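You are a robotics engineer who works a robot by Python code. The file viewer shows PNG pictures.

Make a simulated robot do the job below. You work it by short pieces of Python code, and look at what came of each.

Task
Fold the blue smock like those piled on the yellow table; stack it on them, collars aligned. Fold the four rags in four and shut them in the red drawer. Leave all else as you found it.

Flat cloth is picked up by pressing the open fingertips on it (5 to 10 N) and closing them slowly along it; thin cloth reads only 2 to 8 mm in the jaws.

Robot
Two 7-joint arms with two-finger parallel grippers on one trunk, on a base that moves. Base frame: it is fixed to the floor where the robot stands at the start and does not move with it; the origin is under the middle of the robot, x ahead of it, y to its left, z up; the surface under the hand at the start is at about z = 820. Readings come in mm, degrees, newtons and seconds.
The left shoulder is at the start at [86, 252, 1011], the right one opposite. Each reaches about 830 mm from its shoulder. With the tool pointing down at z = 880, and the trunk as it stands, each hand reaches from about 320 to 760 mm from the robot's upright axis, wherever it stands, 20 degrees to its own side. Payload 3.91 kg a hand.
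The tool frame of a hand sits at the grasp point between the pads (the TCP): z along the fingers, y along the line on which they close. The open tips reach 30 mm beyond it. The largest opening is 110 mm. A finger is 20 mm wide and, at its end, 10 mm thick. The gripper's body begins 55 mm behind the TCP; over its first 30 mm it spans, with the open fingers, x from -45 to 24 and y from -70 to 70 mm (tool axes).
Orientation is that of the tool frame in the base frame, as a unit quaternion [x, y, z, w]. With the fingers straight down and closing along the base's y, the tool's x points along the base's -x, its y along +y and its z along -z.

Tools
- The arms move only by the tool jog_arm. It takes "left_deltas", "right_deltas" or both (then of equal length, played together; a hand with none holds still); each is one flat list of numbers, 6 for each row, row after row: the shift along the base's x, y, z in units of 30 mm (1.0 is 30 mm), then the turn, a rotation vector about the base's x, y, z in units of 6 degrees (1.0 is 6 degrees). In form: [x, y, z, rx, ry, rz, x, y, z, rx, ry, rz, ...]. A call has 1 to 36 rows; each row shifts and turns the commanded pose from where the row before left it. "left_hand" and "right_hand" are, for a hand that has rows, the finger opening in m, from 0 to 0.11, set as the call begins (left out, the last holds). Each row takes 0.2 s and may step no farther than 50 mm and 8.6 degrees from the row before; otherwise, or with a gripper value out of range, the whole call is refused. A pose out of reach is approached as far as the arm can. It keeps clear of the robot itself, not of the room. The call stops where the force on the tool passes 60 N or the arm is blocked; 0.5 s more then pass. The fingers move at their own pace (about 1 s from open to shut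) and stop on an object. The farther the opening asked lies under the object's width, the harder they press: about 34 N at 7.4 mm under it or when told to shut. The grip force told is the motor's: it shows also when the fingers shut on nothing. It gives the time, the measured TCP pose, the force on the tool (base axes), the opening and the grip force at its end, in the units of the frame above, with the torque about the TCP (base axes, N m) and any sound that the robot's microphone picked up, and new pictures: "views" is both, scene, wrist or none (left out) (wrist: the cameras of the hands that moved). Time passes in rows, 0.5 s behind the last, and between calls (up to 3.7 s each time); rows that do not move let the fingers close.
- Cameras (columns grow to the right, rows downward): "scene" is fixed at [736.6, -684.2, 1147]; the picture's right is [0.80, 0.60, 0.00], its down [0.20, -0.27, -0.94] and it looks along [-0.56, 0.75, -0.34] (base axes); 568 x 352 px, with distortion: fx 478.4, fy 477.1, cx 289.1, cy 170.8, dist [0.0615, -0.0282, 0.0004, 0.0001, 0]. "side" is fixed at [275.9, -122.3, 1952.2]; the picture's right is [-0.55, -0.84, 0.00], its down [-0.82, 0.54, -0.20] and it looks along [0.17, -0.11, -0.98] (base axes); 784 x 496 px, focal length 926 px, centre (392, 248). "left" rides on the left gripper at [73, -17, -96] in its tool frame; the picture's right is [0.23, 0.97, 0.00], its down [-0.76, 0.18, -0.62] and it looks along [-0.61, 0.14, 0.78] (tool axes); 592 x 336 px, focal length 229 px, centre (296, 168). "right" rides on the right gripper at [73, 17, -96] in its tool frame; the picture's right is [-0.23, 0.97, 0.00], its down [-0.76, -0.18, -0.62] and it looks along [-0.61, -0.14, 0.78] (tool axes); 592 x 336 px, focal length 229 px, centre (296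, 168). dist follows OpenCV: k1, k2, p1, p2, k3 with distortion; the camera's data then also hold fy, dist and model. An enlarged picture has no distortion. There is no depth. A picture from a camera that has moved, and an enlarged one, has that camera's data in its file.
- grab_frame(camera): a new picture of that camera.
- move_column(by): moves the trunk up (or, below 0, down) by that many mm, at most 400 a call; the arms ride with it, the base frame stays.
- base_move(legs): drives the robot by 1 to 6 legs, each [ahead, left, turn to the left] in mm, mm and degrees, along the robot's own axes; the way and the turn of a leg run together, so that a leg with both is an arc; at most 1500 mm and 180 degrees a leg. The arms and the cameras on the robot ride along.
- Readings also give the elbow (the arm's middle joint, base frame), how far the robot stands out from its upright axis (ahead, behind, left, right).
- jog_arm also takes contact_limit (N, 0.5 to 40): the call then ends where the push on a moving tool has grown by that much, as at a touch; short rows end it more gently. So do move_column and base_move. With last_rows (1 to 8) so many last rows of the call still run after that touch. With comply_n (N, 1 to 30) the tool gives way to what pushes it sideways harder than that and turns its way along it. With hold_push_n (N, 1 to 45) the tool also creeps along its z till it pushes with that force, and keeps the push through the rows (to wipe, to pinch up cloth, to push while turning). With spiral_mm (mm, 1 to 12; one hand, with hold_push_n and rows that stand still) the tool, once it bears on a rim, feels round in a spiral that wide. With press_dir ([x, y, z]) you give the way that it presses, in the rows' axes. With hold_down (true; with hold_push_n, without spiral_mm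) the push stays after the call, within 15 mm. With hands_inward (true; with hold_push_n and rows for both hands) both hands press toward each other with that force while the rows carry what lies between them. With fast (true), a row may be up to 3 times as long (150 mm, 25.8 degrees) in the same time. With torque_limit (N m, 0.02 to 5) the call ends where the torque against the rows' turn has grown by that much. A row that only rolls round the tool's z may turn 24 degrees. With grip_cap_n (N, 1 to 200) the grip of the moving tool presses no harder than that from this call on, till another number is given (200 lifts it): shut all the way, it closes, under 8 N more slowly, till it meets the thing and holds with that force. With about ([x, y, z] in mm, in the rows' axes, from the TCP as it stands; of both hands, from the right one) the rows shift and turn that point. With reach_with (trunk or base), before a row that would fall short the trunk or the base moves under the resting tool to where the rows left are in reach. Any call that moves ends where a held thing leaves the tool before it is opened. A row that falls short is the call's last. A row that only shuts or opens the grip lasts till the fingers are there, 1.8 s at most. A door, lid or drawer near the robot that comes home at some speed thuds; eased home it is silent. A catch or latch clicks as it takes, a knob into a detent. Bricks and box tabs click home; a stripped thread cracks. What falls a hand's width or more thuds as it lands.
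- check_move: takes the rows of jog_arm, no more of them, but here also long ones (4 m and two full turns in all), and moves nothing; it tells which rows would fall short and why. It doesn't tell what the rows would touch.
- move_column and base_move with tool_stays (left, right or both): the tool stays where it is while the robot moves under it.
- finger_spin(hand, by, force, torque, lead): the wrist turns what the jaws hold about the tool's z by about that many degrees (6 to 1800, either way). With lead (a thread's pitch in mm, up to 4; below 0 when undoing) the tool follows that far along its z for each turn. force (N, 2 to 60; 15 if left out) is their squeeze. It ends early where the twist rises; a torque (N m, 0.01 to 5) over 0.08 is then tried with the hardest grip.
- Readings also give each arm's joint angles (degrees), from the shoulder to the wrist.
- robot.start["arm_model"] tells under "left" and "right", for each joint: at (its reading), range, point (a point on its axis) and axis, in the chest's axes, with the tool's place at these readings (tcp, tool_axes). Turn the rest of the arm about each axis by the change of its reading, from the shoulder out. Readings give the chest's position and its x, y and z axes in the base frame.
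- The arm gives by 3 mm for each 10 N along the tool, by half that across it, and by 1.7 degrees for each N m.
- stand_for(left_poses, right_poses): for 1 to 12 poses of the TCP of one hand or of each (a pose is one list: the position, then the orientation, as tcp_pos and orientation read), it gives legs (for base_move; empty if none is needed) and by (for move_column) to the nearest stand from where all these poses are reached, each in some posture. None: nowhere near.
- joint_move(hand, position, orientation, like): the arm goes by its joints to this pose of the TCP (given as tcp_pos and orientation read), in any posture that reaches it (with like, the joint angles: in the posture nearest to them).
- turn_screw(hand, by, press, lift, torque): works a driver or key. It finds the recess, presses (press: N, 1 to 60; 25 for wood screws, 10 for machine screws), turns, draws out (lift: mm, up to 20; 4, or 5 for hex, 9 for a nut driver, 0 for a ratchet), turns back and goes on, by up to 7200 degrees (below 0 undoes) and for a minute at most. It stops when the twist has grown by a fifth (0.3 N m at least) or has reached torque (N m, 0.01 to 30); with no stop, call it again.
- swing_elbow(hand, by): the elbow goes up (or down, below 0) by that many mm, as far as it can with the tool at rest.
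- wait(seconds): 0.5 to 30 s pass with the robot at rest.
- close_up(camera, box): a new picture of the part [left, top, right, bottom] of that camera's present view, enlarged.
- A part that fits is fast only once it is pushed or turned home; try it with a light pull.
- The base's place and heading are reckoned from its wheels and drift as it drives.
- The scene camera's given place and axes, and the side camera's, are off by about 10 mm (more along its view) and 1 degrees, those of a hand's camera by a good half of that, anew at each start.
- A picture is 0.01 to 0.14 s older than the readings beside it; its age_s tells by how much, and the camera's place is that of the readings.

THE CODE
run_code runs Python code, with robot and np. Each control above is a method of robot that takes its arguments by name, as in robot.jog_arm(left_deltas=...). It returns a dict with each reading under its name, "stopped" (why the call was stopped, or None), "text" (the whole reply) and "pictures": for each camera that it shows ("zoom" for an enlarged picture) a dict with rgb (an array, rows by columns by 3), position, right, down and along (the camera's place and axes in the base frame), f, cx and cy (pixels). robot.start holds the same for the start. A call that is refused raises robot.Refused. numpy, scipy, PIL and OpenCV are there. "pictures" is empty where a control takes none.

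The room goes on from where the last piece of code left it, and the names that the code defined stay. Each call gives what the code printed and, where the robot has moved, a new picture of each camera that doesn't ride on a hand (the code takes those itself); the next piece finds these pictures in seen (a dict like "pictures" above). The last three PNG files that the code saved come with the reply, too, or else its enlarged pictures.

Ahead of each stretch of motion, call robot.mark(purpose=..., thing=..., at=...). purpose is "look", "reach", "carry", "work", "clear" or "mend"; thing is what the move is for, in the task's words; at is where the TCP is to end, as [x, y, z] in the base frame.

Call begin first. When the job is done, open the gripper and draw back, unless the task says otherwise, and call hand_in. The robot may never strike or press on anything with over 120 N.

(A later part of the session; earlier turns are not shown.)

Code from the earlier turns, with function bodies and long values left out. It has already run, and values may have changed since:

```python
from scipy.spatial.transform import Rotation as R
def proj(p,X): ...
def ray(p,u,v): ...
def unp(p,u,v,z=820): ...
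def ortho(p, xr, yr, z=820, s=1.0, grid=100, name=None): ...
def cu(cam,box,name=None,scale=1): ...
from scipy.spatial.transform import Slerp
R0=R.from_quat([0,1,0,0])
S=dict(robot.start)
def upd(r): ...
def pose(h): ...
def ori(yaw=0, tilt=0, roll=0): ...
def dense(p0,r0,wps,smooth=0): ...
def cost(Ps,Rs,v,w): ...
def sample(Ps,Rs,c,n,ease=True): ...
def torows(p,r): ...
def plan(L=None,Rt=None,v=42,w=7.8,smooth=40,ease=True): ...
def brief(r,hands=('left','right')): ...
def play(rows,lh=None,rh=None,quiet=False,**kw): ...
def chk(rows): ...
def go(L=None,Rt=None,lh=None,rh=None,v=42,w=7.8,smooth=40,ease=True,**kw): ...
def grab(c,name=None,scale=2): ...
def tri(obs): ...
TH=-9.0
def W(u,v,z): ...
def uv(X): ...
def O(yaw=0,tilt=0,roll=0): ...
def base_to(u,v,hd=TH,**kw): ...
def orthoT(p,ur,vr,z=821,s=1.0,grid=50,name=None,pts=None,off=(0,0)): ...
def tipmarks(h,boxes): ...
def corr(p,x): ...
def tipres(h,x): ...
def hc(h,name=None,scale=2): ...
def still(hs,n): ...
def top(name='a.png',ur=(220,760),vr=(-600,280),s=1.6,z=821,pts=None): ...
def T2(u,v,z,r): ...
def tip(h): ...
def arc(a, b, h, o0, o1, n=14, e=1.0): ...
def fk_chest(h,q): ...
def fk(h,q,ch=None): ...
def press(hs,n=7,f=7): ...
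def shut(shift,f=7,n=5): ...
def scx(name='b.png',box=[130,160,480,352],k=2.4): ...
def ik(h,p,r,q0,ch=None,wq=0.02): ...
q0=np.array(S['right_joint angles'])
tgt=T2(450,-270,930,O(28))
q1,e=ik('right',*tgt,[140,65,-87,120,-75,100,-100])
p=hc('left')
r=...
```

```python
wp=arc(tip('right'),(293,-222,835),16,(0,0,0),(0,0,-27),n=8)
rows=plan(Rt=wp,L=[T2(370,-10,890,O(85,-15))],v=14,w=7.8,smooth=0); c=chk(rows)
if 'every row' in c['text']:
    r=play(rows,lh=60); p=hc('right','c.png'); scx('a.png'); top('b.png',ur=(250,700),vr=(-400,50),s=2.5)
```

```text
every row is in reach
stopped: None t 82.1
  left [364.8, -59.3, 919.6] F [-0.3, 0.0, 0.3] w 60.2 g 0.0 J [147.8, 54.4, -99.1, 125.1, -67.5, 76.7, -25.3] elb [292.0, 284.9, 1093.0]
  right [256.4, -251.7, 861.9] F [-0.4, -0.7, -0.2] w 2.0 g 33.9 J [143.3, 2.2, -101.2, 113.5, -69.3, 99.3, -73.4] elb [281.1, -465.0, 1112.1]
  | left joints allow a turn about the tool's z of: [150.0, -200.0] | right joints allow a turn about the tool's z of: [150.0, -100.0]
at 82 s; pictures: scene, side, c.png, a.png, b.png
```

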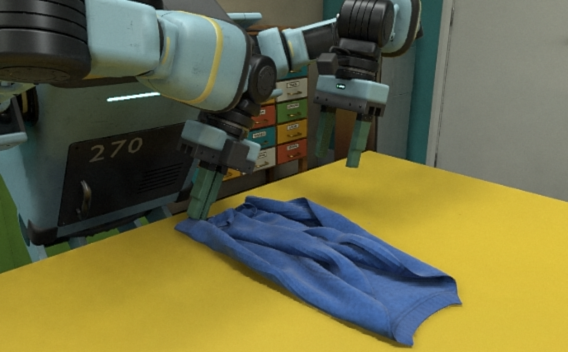

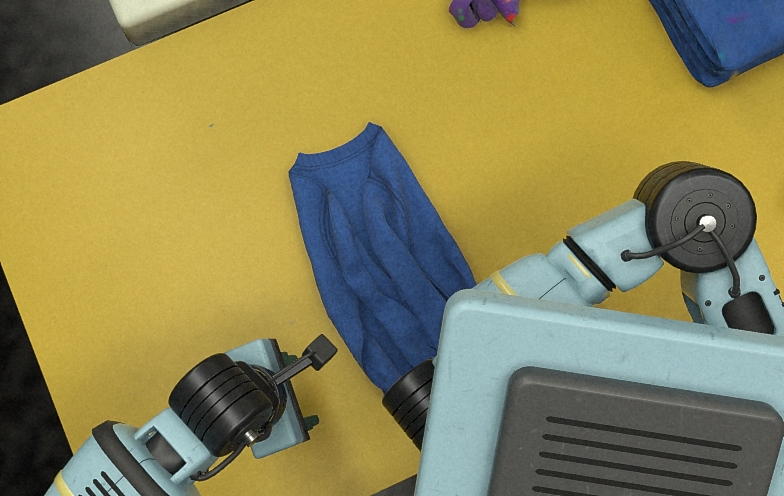

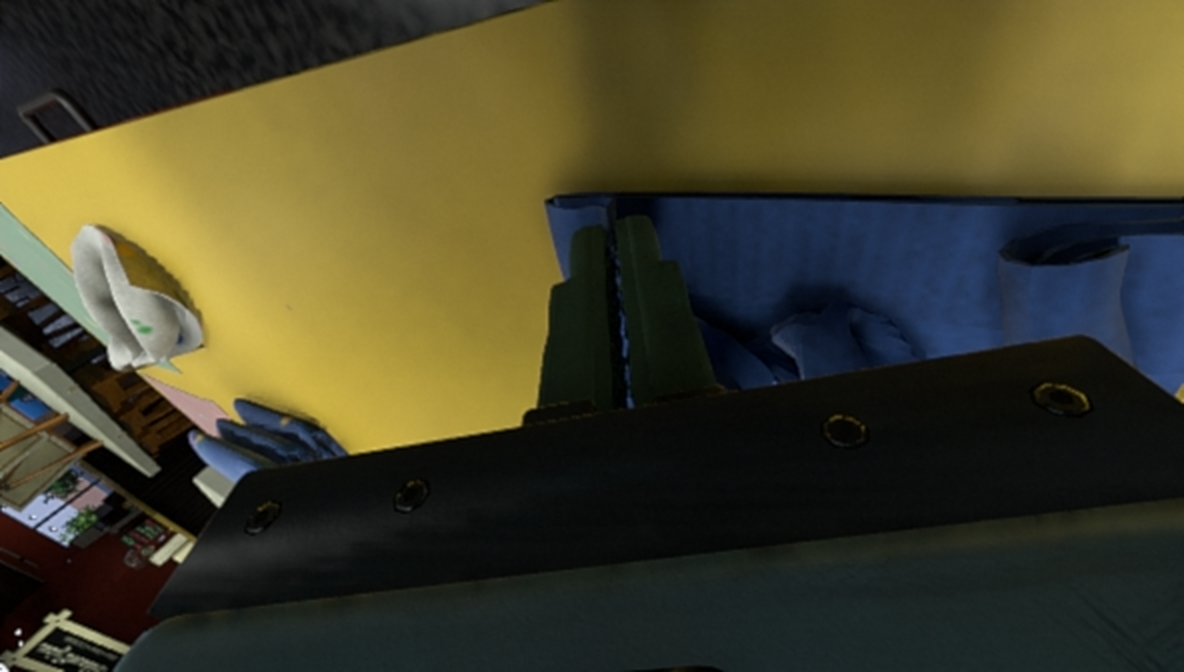

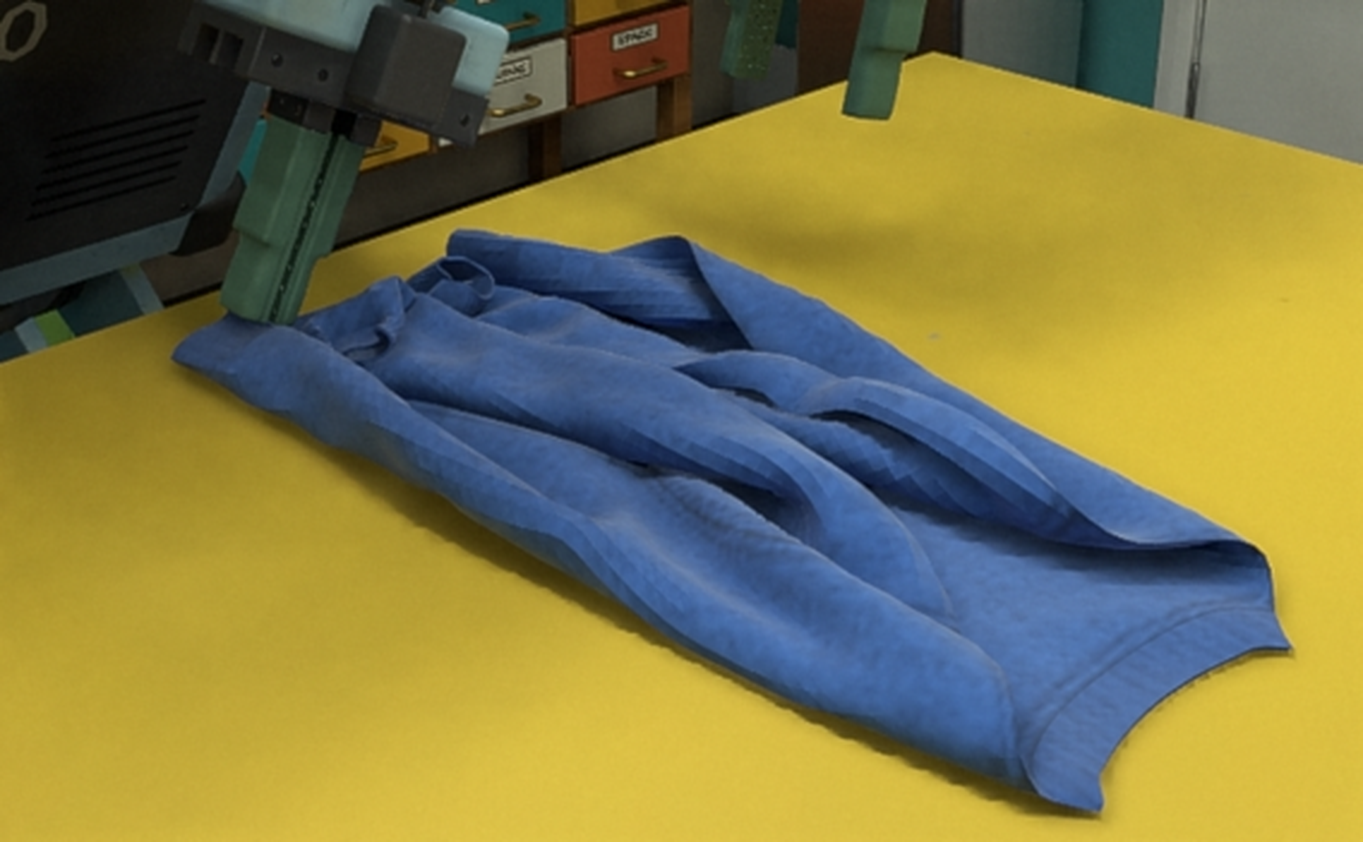

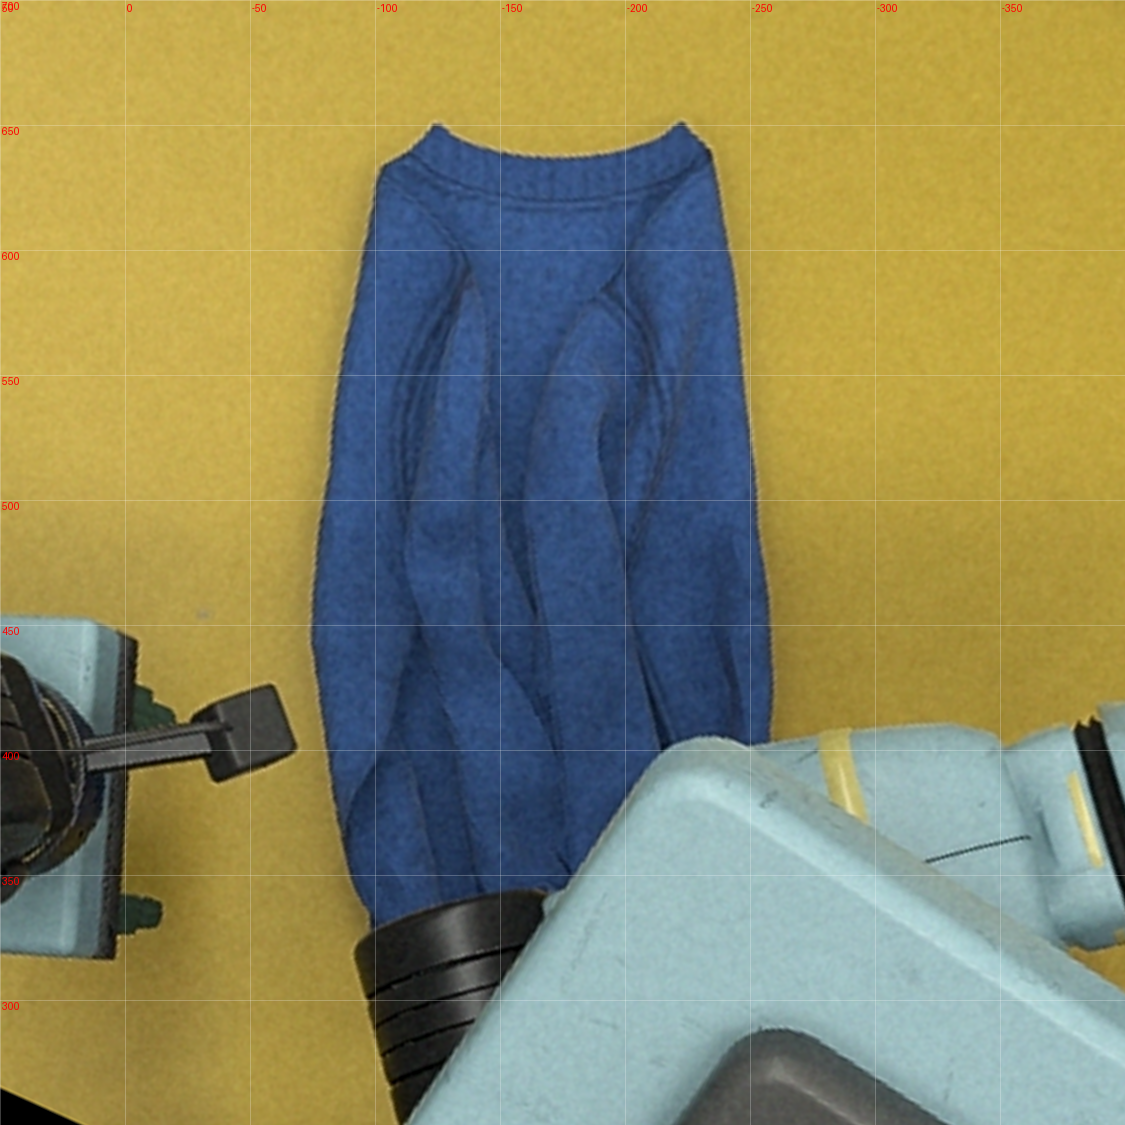

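```python
def OI(h,psi,beta,base=0):
    # spin psi about the tool axis, then lean by beta so that the fingers point inward; base turns the whole frame
    s=-1 if h=='left' else 1
    return R.from_euler('z',TH+base,degrees=True)*R.from_euler('x',s*beta,degrees=True)*R.from_euler('z',psi,degrees=True)*R0
robot.mark(purpose='clear',thing='right flap of the blue smock',at=list(W(520,-330,950)))
r=go(Rt=[T2(293,-204,835,O(0,0,-25))],rh=12,v=6,smooth=0,ease=False,quiet=True)
rows=plan(Rt=[T2(292,-200,875,O(0,0,-15)),T2(380,-290,915,O(-40)),T2(520,-330,920,OI('right',-110,15))],smooth=40)
r=play(rows,rh=32)
robot.mark(purpose='work',thing='smooth the left flap of the blue smock',at=list(W(365,-135,870)))
r=go(L=[T2(372,-55,842,O(88,-10)),T2(370,-95,837,O(90,-5)),T2(366,-128,840,O(90,0)),T2(366,-150,850,O(90,5)),T2(380,-160,895,O(95,0))],v=16,smooth=14)
p=hc('left','c.png'); scx('a.png'); top('b.png',ur=(250,700),vr=(-400,50),s=2.5)
```

```text
stopped: None t 87.0
  right [460.6, -415.4, 948.0] F [0.5, 0.2, 0.0] w 32.0 g 0.0 J [143.6, 36.1, -97.7, 87.2, -65.2, 82.7, -20.7] elb [203.0, -643.1, 1101.2]
  | right joints allow a turn about the tool's z of: [210.0, -150.0]
stopped: None t 90.5
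  left [350.0, -217.9, 925.0] F [-0.2, -0.3, 0.2] w 60.2 g 0.0 J [149.8, 17.4, -99.2, 107.3, -67.6, 81.9, 2.4] elb [355.0, 89.0, 1147.0]
  | left joints allow a turn about the tool's z of: [180.0, -180.0]
at 90 s; pictures: scene, side, c.png, a.png, b.png
```

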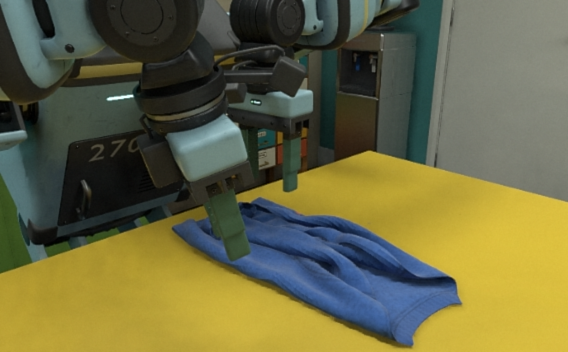

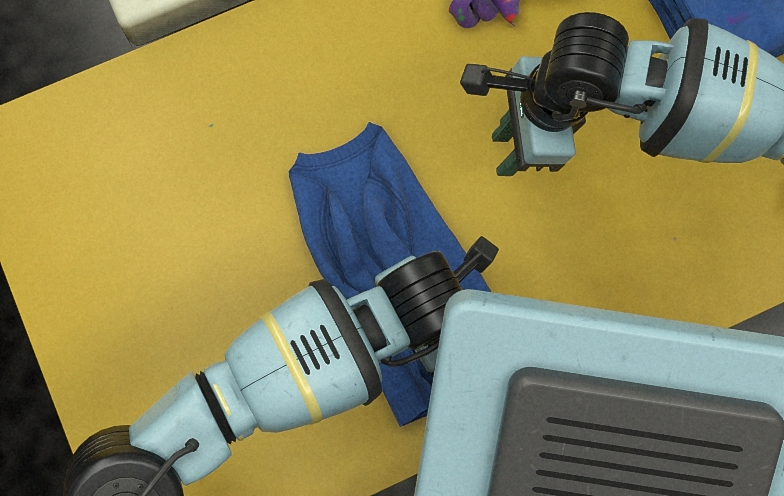

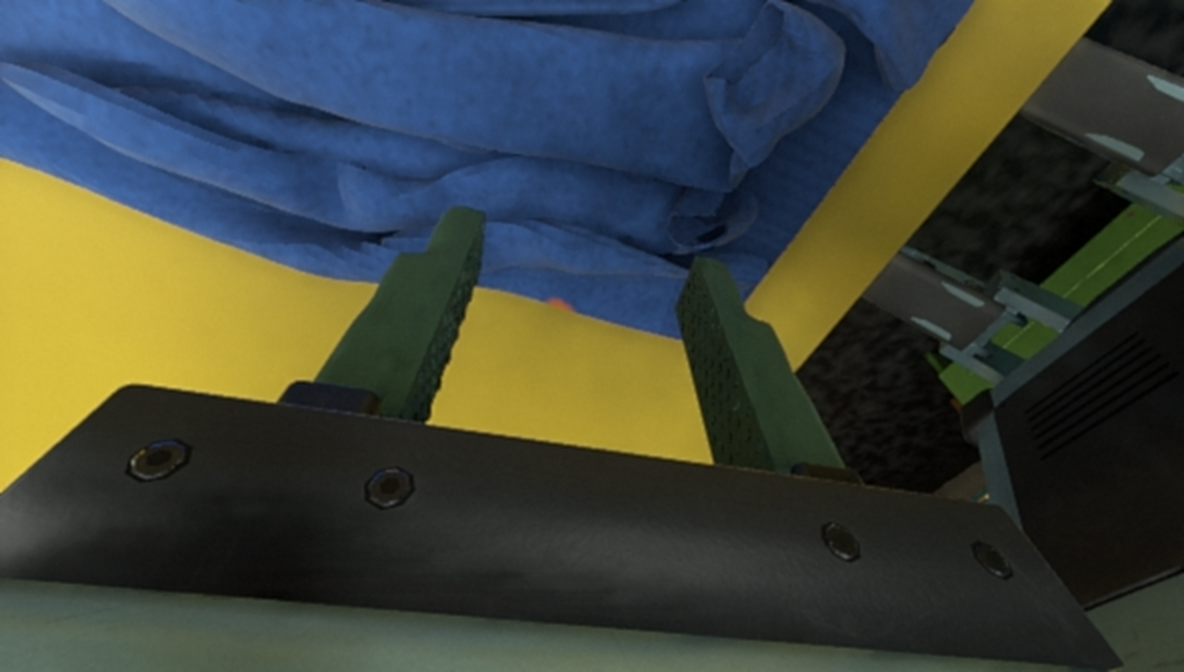

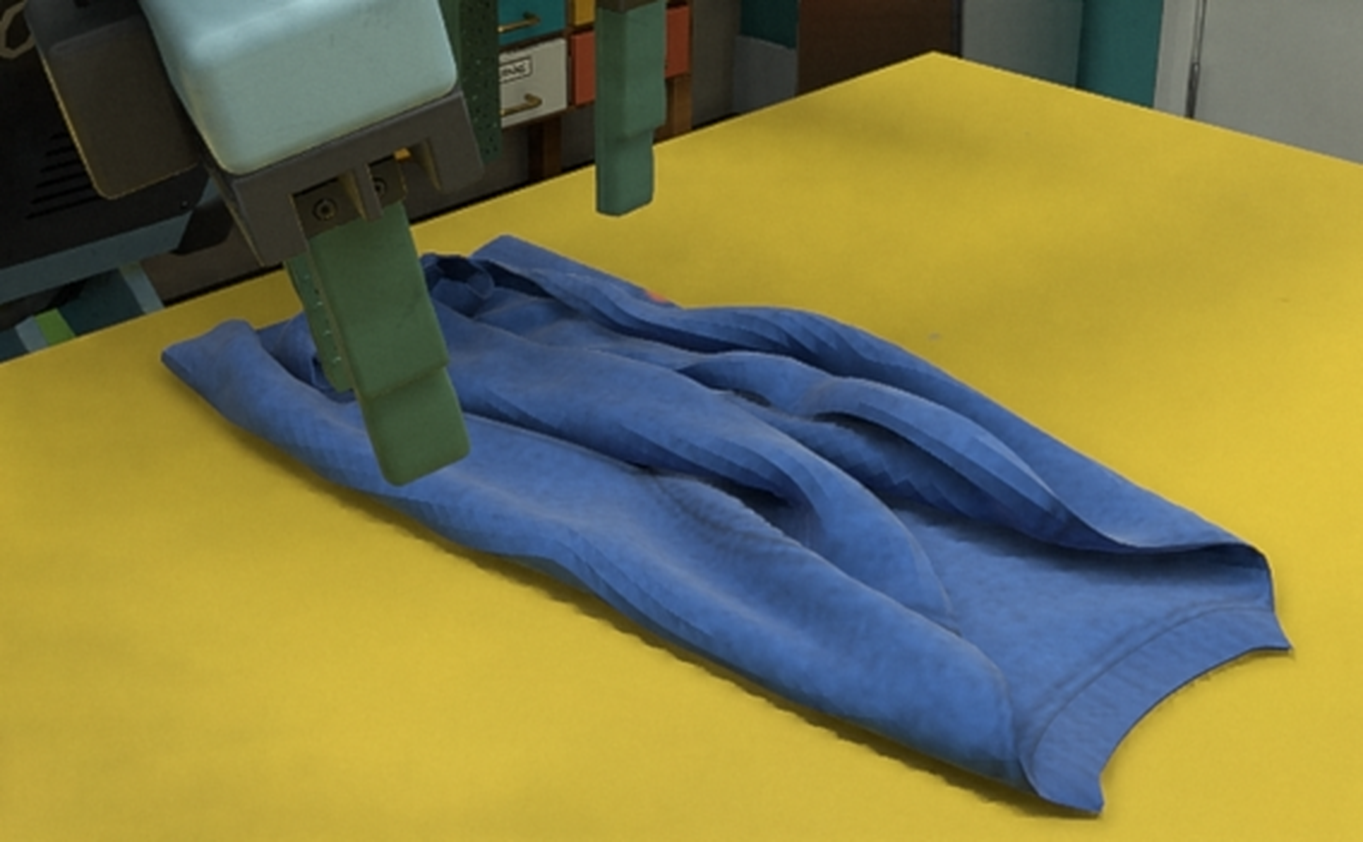

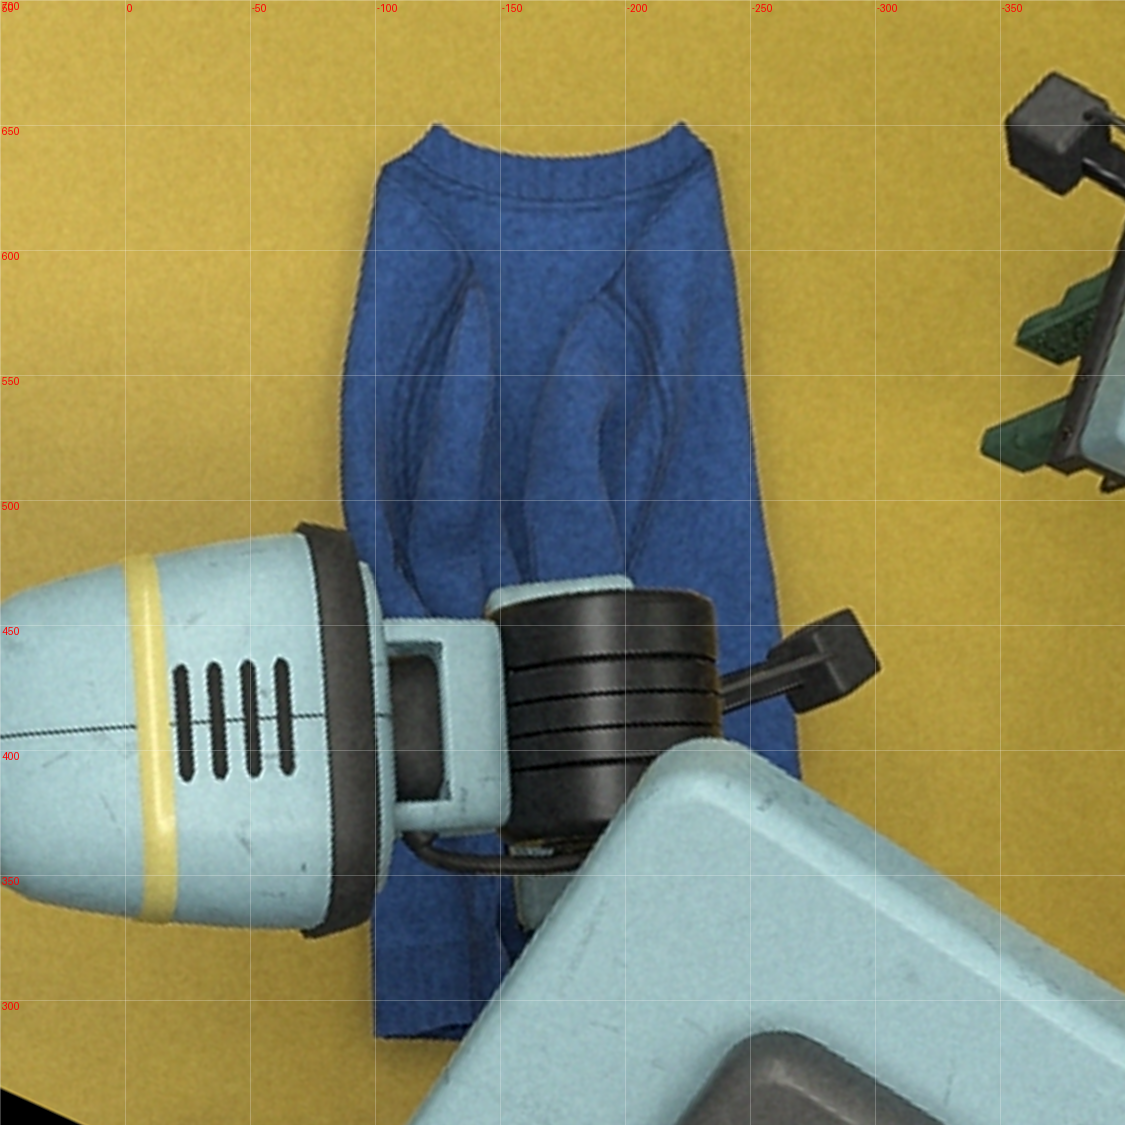

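```python
rows=plan(L=[T2(500,-110,905,OI('left',135,8)),T2(621,-105,870,OI('left',180,16))],Rt=[T2(627,-238,870,OI('right',-180,16))],smooth=60)
c=chk(rows)
if 'every row' in c['text']:
    robot.mark(purpose='reach',thing='shoulders of the blue smock',at=list(W(621,-112,850)))
    r=play(rows,lh=32,rh=32)
    pl=hc('left','c.png'); pr=hc('right')
    orthoT(pl,(520,700),(-300,-40),z=828,s=4,grid=25,name='a.png'); orthoT(pr,(520,700),(-300,-40),z=828,s=4,grid=25,name='b.png')
```

```text
every row is in reach
stopped: None t 93.6
  left [597.7, -192.8, 898.0] F [-0.3, -0.2, 0.3] w 32.2 g 0.1 J [138.6, 13.5, -106.3, 52.9, -58.7, 78.3, 36.5] elb [376.0, 63.9, 1082.9]
  right [579.8, -340.8, 899.3] F [0.3, 0.4, 0.1] w 32.0 g 0.1 J [137.4, 8.4, -105.1, 46.2, -59.2, 79.9, 33.8] elb [283.1, -502.0, 1077.1]
  | left joints allow a turn about the tool's z of: [210.0, -150.0] | right joints allow a turn about the tool's z of: [150.0, -210.0]
at 94 s; pictures: scene, side, c.png, a.png, b.png
```

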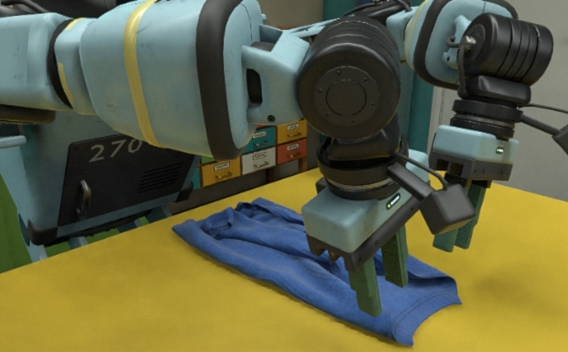

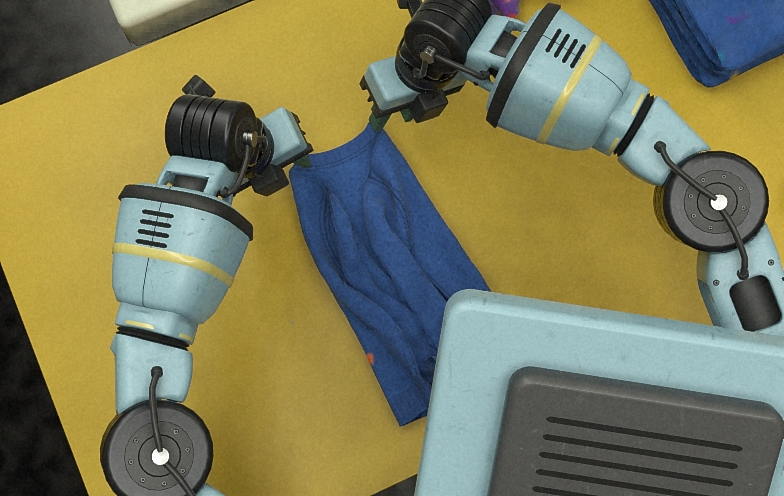

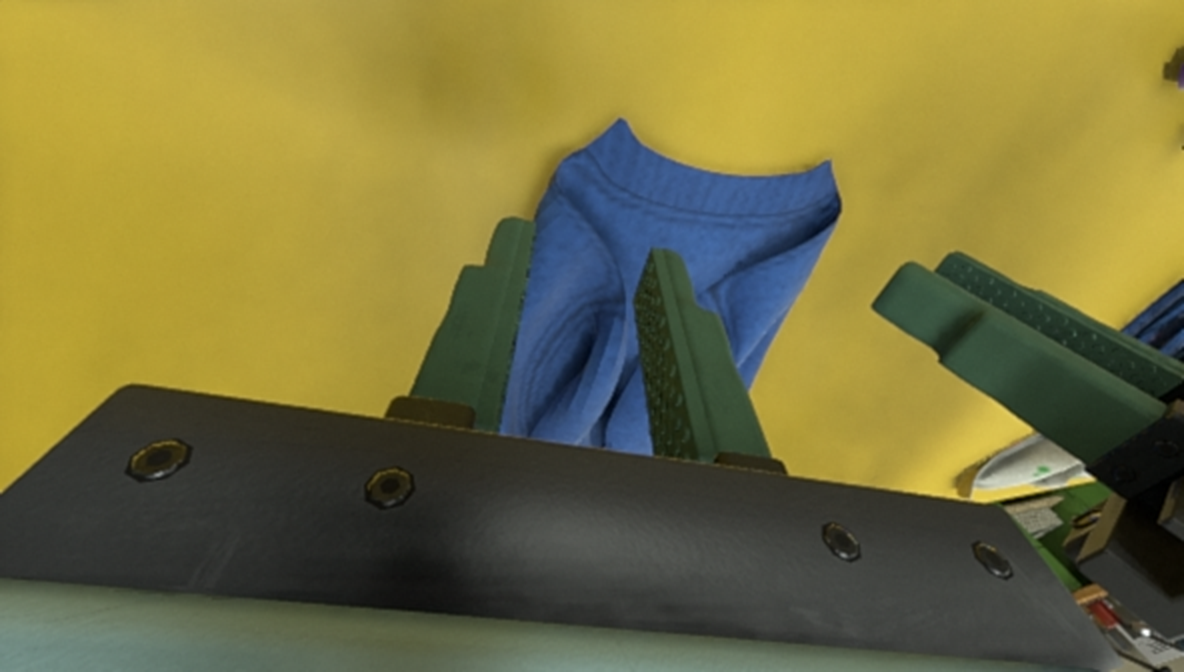

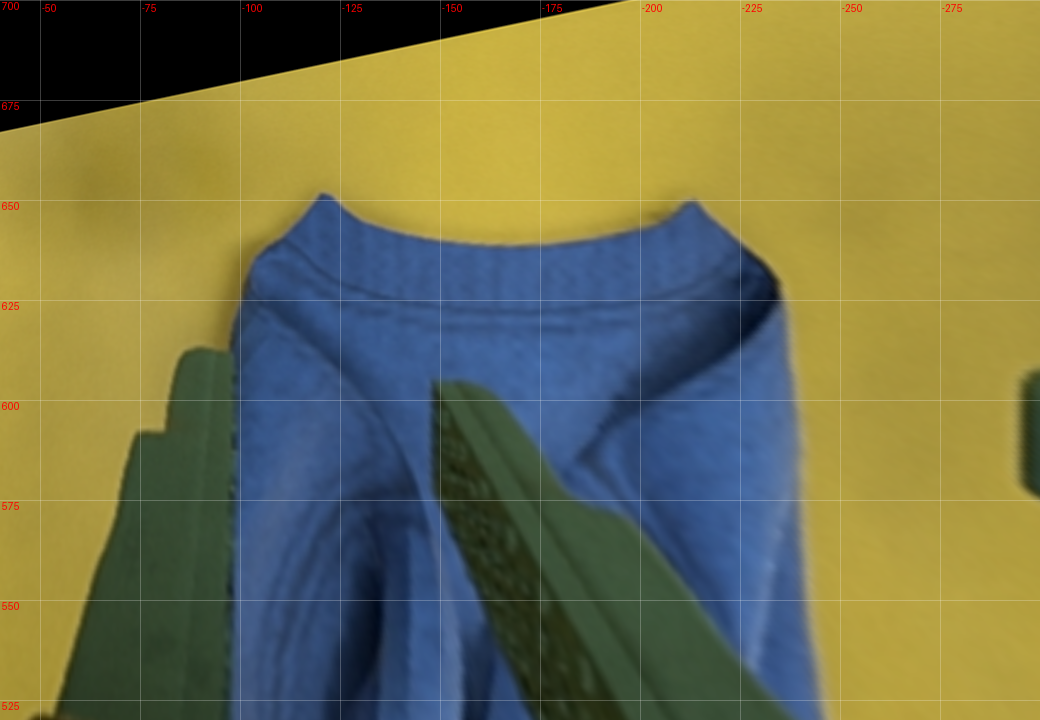

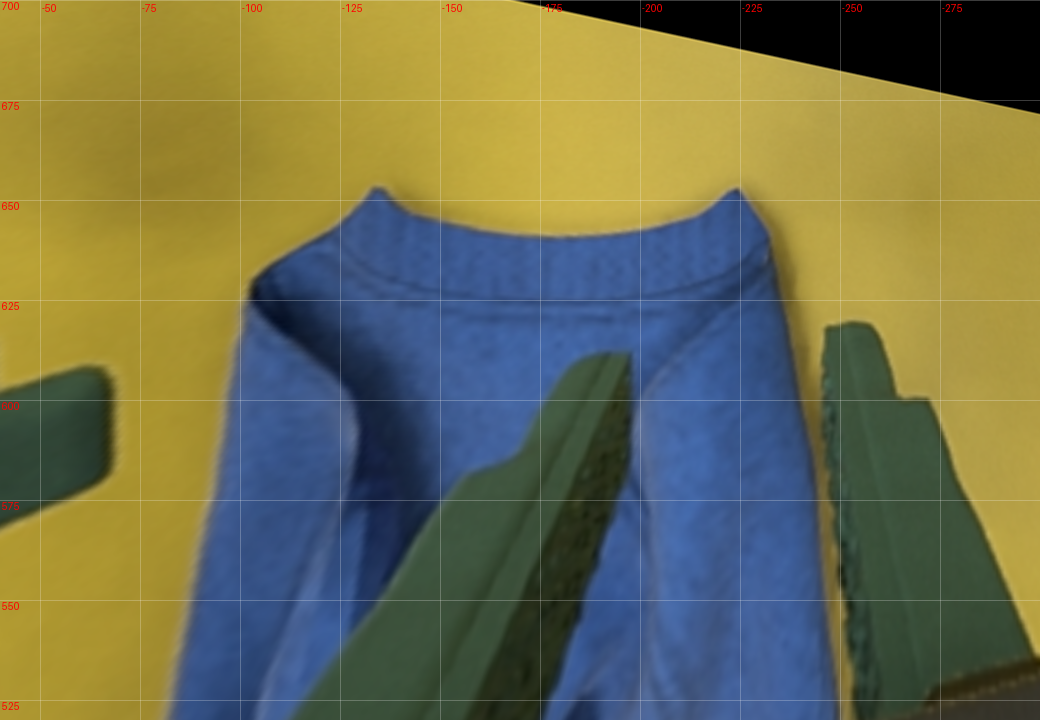

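```python
r=go(L=[T2(619,-105,829.5,OI('left',180,16))],Rt=[T2(623,-229,829.5,OI('right',-180,16))],v=15)
rows={h:np.array([[0,0,0,0,0,0],[0,0,-3/30,0,0,0],[0,0,0,0,0,0]]) for h in('left','right')}
r=play(rows,lh=0,rh=0)
hc('left','a.png');hc('right','b.png'); cu('scene',[330,230,520,352],'c.png',2);
```

```text
stopped: None t 94.9
  left [597.2, -191.6, 859.4] F [-0.3, -0.2, 0.1] w 32.2 g 0.0 J [135.5, 14.4, -107.1, 55.1, -60.5, 74.5, 36.7] elb [379.9, 69.1, 1065.0]
  right [578.6, -331.7, 857.8] F [0.4, 0.0, -0.3] w 32.0 g 0.1 J [133.9, 8.3, -105.7, 47.8, -60.5, 76.1, 34.5] elb [285.9, -502.1, 1056.9]
  | left joints allow a turn about the tool's z of: [210.0, -150.0] | right joints allow a turn about the tool's z of: [150.0, -210.0]
stopped: None t 96.0
  left [597.1, -191.6, 856.7] F [-0.3, -0.4, 1.1] w 2.2 g 33.8 J [135.3, 14.4, -107.2, 55.2, -60.6, 74.2, 36.7] elb [380.0, 69.1, 1063.1]
  right [578.6, -331.7, 854.8] F [0.5, 0.2, 0.2] w 2.6 g 33.9 J [133.6, 8.3, -105.8, 48.0, -60.6, 75.8, 34.5] elb [286.1, -501.9, 1055.0]
  | left joints allow a turn about the tool's z of: [210.0, -150.0] | right joints allow a turn about the tool's z of: [150.0, -210.0]
at 96 s; pictures: scene, side, a.png, b.png, c.png
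```

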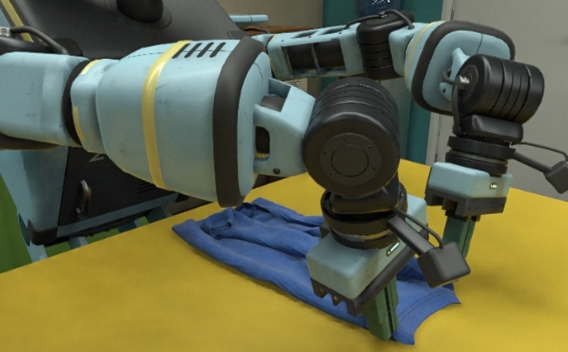

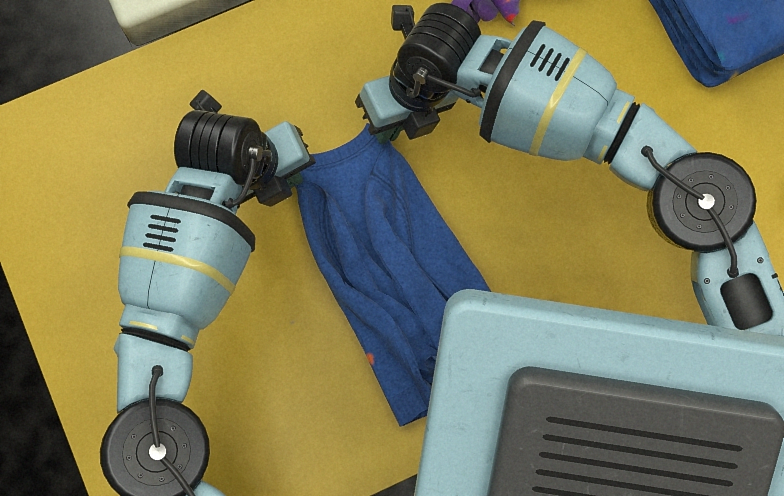

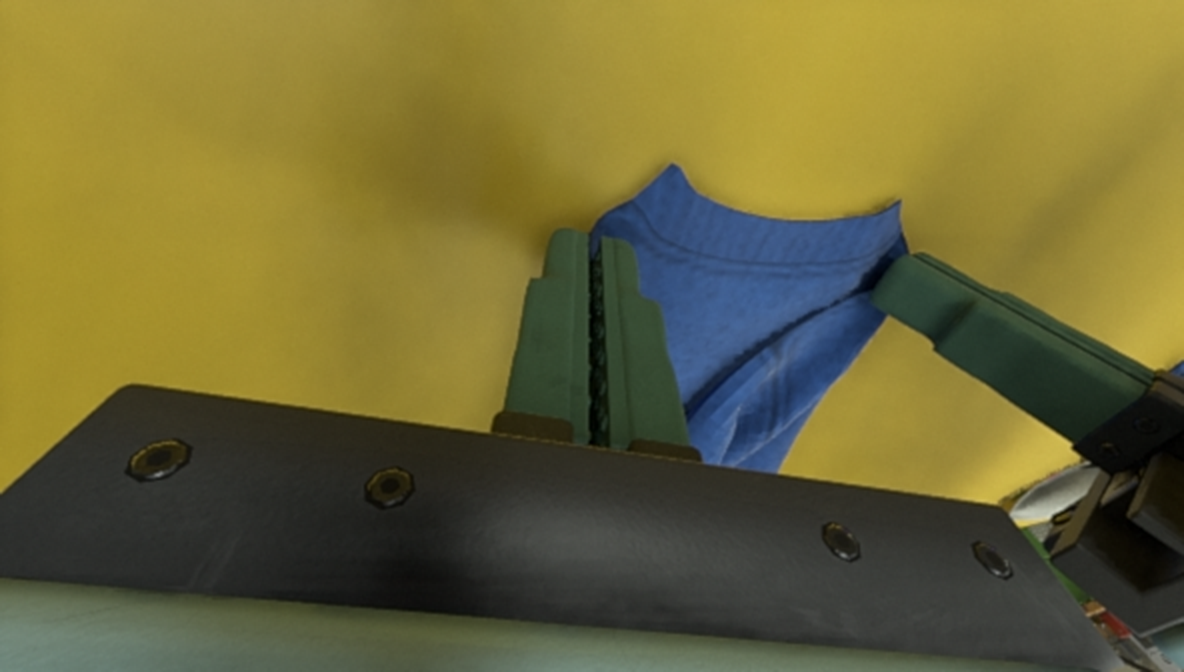

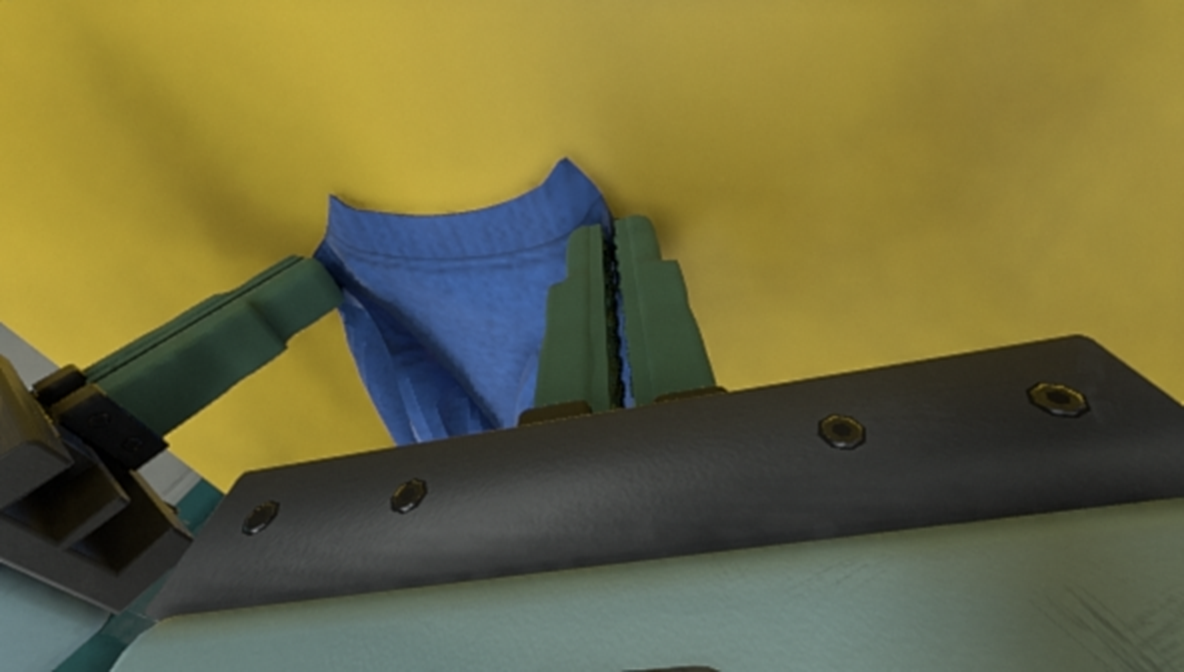

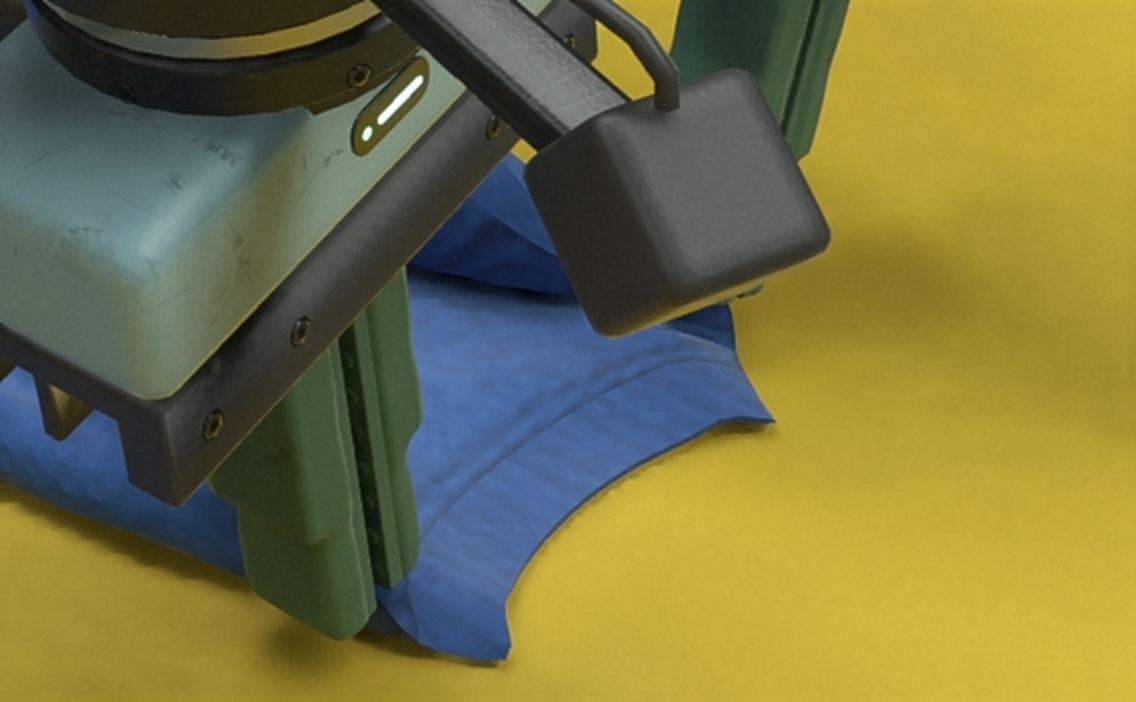

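```python
def pairpath(keys):
    # keys: (u, vmid, z, half, psi, beta)
    L=[T2(u,vm+hf,z,OI('left',ps,be)) for u,vm,z,hf,ps,be in keys]
    Rr=[T2(u,vm-hf,z,OI('right',-ps,be)) for u,vm,z,hf,ps,be in keys]
    return L,Rr
def sync(L,Rr,v=30,w=7.8,ease=True,smooth=0):
    # both hands on one shared clock, waypoint by waypoint
    from scipy.interpolate import PchipInterpolator
    D={}
    for h,wp in(('left',L),('right',Rr)):
        if wp is None: continue
        p0,r0=pose(h); D[h]=(np.array([p0]+[a for a,b in wp]),R.concatenate([r0]+[b for a,b in wp]))
    seg=np.max([np.maximum(np.linalg.norm(np.diff(p,axis=0),axis=1)/v,np.degrees((r[1:]*r[:-1].inv()).magnitude())/w) for p,r in D.values()],0)
    c=np.r_[0,np.cumsum(np.maximum(seg,1e-6))]
    n=int(np.ceil(c[-1]))+(1 if ease and c[-1]>2 else 0); wts=np.ones(n)
    if ease and n>=4: wts[0]=wts[-1]=.5
    t=np.clip(np.r_[0,np.cumsum(wts)]/wts.sum()*c[-1],0,c[-1])
    return {h:torows(np.stack([np.interp(t,c,p[:,i]) for i in range(3)],1),Slerp(c,r)(t)) for h,(p,r) in D.items()}
print(tip('left'),tip('right'))
keys=[(616,-167,850,62,165,24),(602,-168,885,62,138,35),(575,-169,925,62,112,43),(535,-171,958,63,92,47),(480,-173,972,63,74,48),(425,-175,962,63,56,48),(375,-176,932,63,38,48),(338,-177,892,63,20,48),(316,-177,856,63,3,48)]
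rows=sync(*pairpath(keys),v=24); print(len(rows['left'])); c=chk(rows)
```

```text
[ 619.65 -104.07  827.85] [ 623.29 -228.76  825.98]
25
every row is in reach
at 96 s; pictures: scene, side
```

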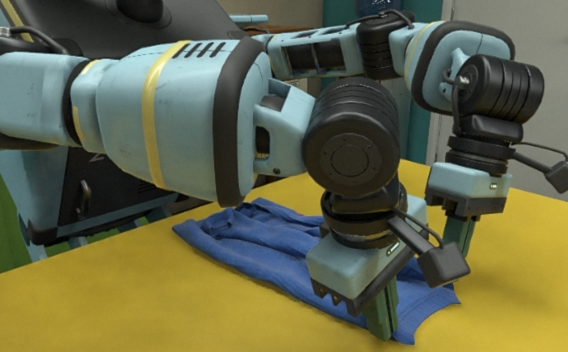

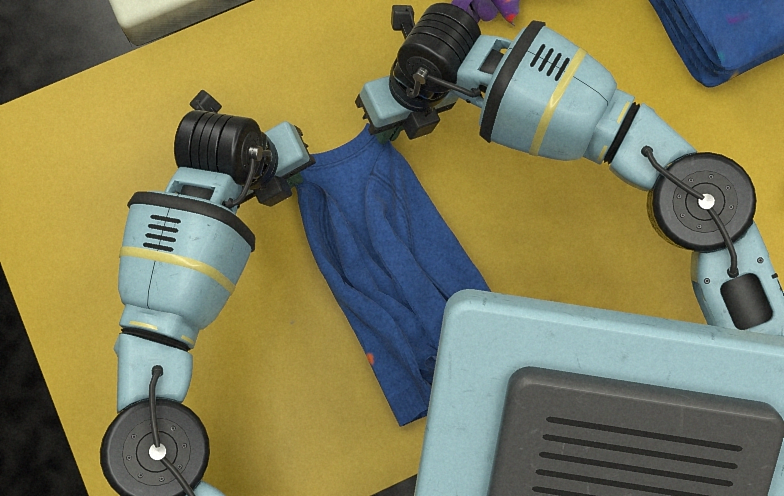

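```python
robot.mark(purpose='work',thing='fold the blue smock in half',at=list(W(316,-114,876)))
r=play(rows)
hc('left','a.png');scx('b.png'); top('c.png',ur=(230,600),vr=(-400,50),s=2.5,z=840)
```

```text
stopped: None t 101.6
  left [297.6, -140.3, 875.6] F [0.3, 0.2, 0.3] w 1.9 g 34.2 J [112.3, 59.4, -78.7, 139.3, -83.7, 47.9, -100.8] elb [283.9, 305.1, 977.0]
  right [270.9, -307.8, 876.7] F [0.5, 0.9, -0.3] w 2.6 g 34.0 J [111.3, 57.9, -77.3, 138.0, -82.3, 49.1, -102.6] elb [113.1, -722.8, 973.0]
  | left joints allow a turn about the tool's z of: [70.0, -270.0] | right joints allow a turn about the tool's z of: [280.0, -70.0]
at 102 s; pictures: scene, side, a.png, b.png, c.png
```

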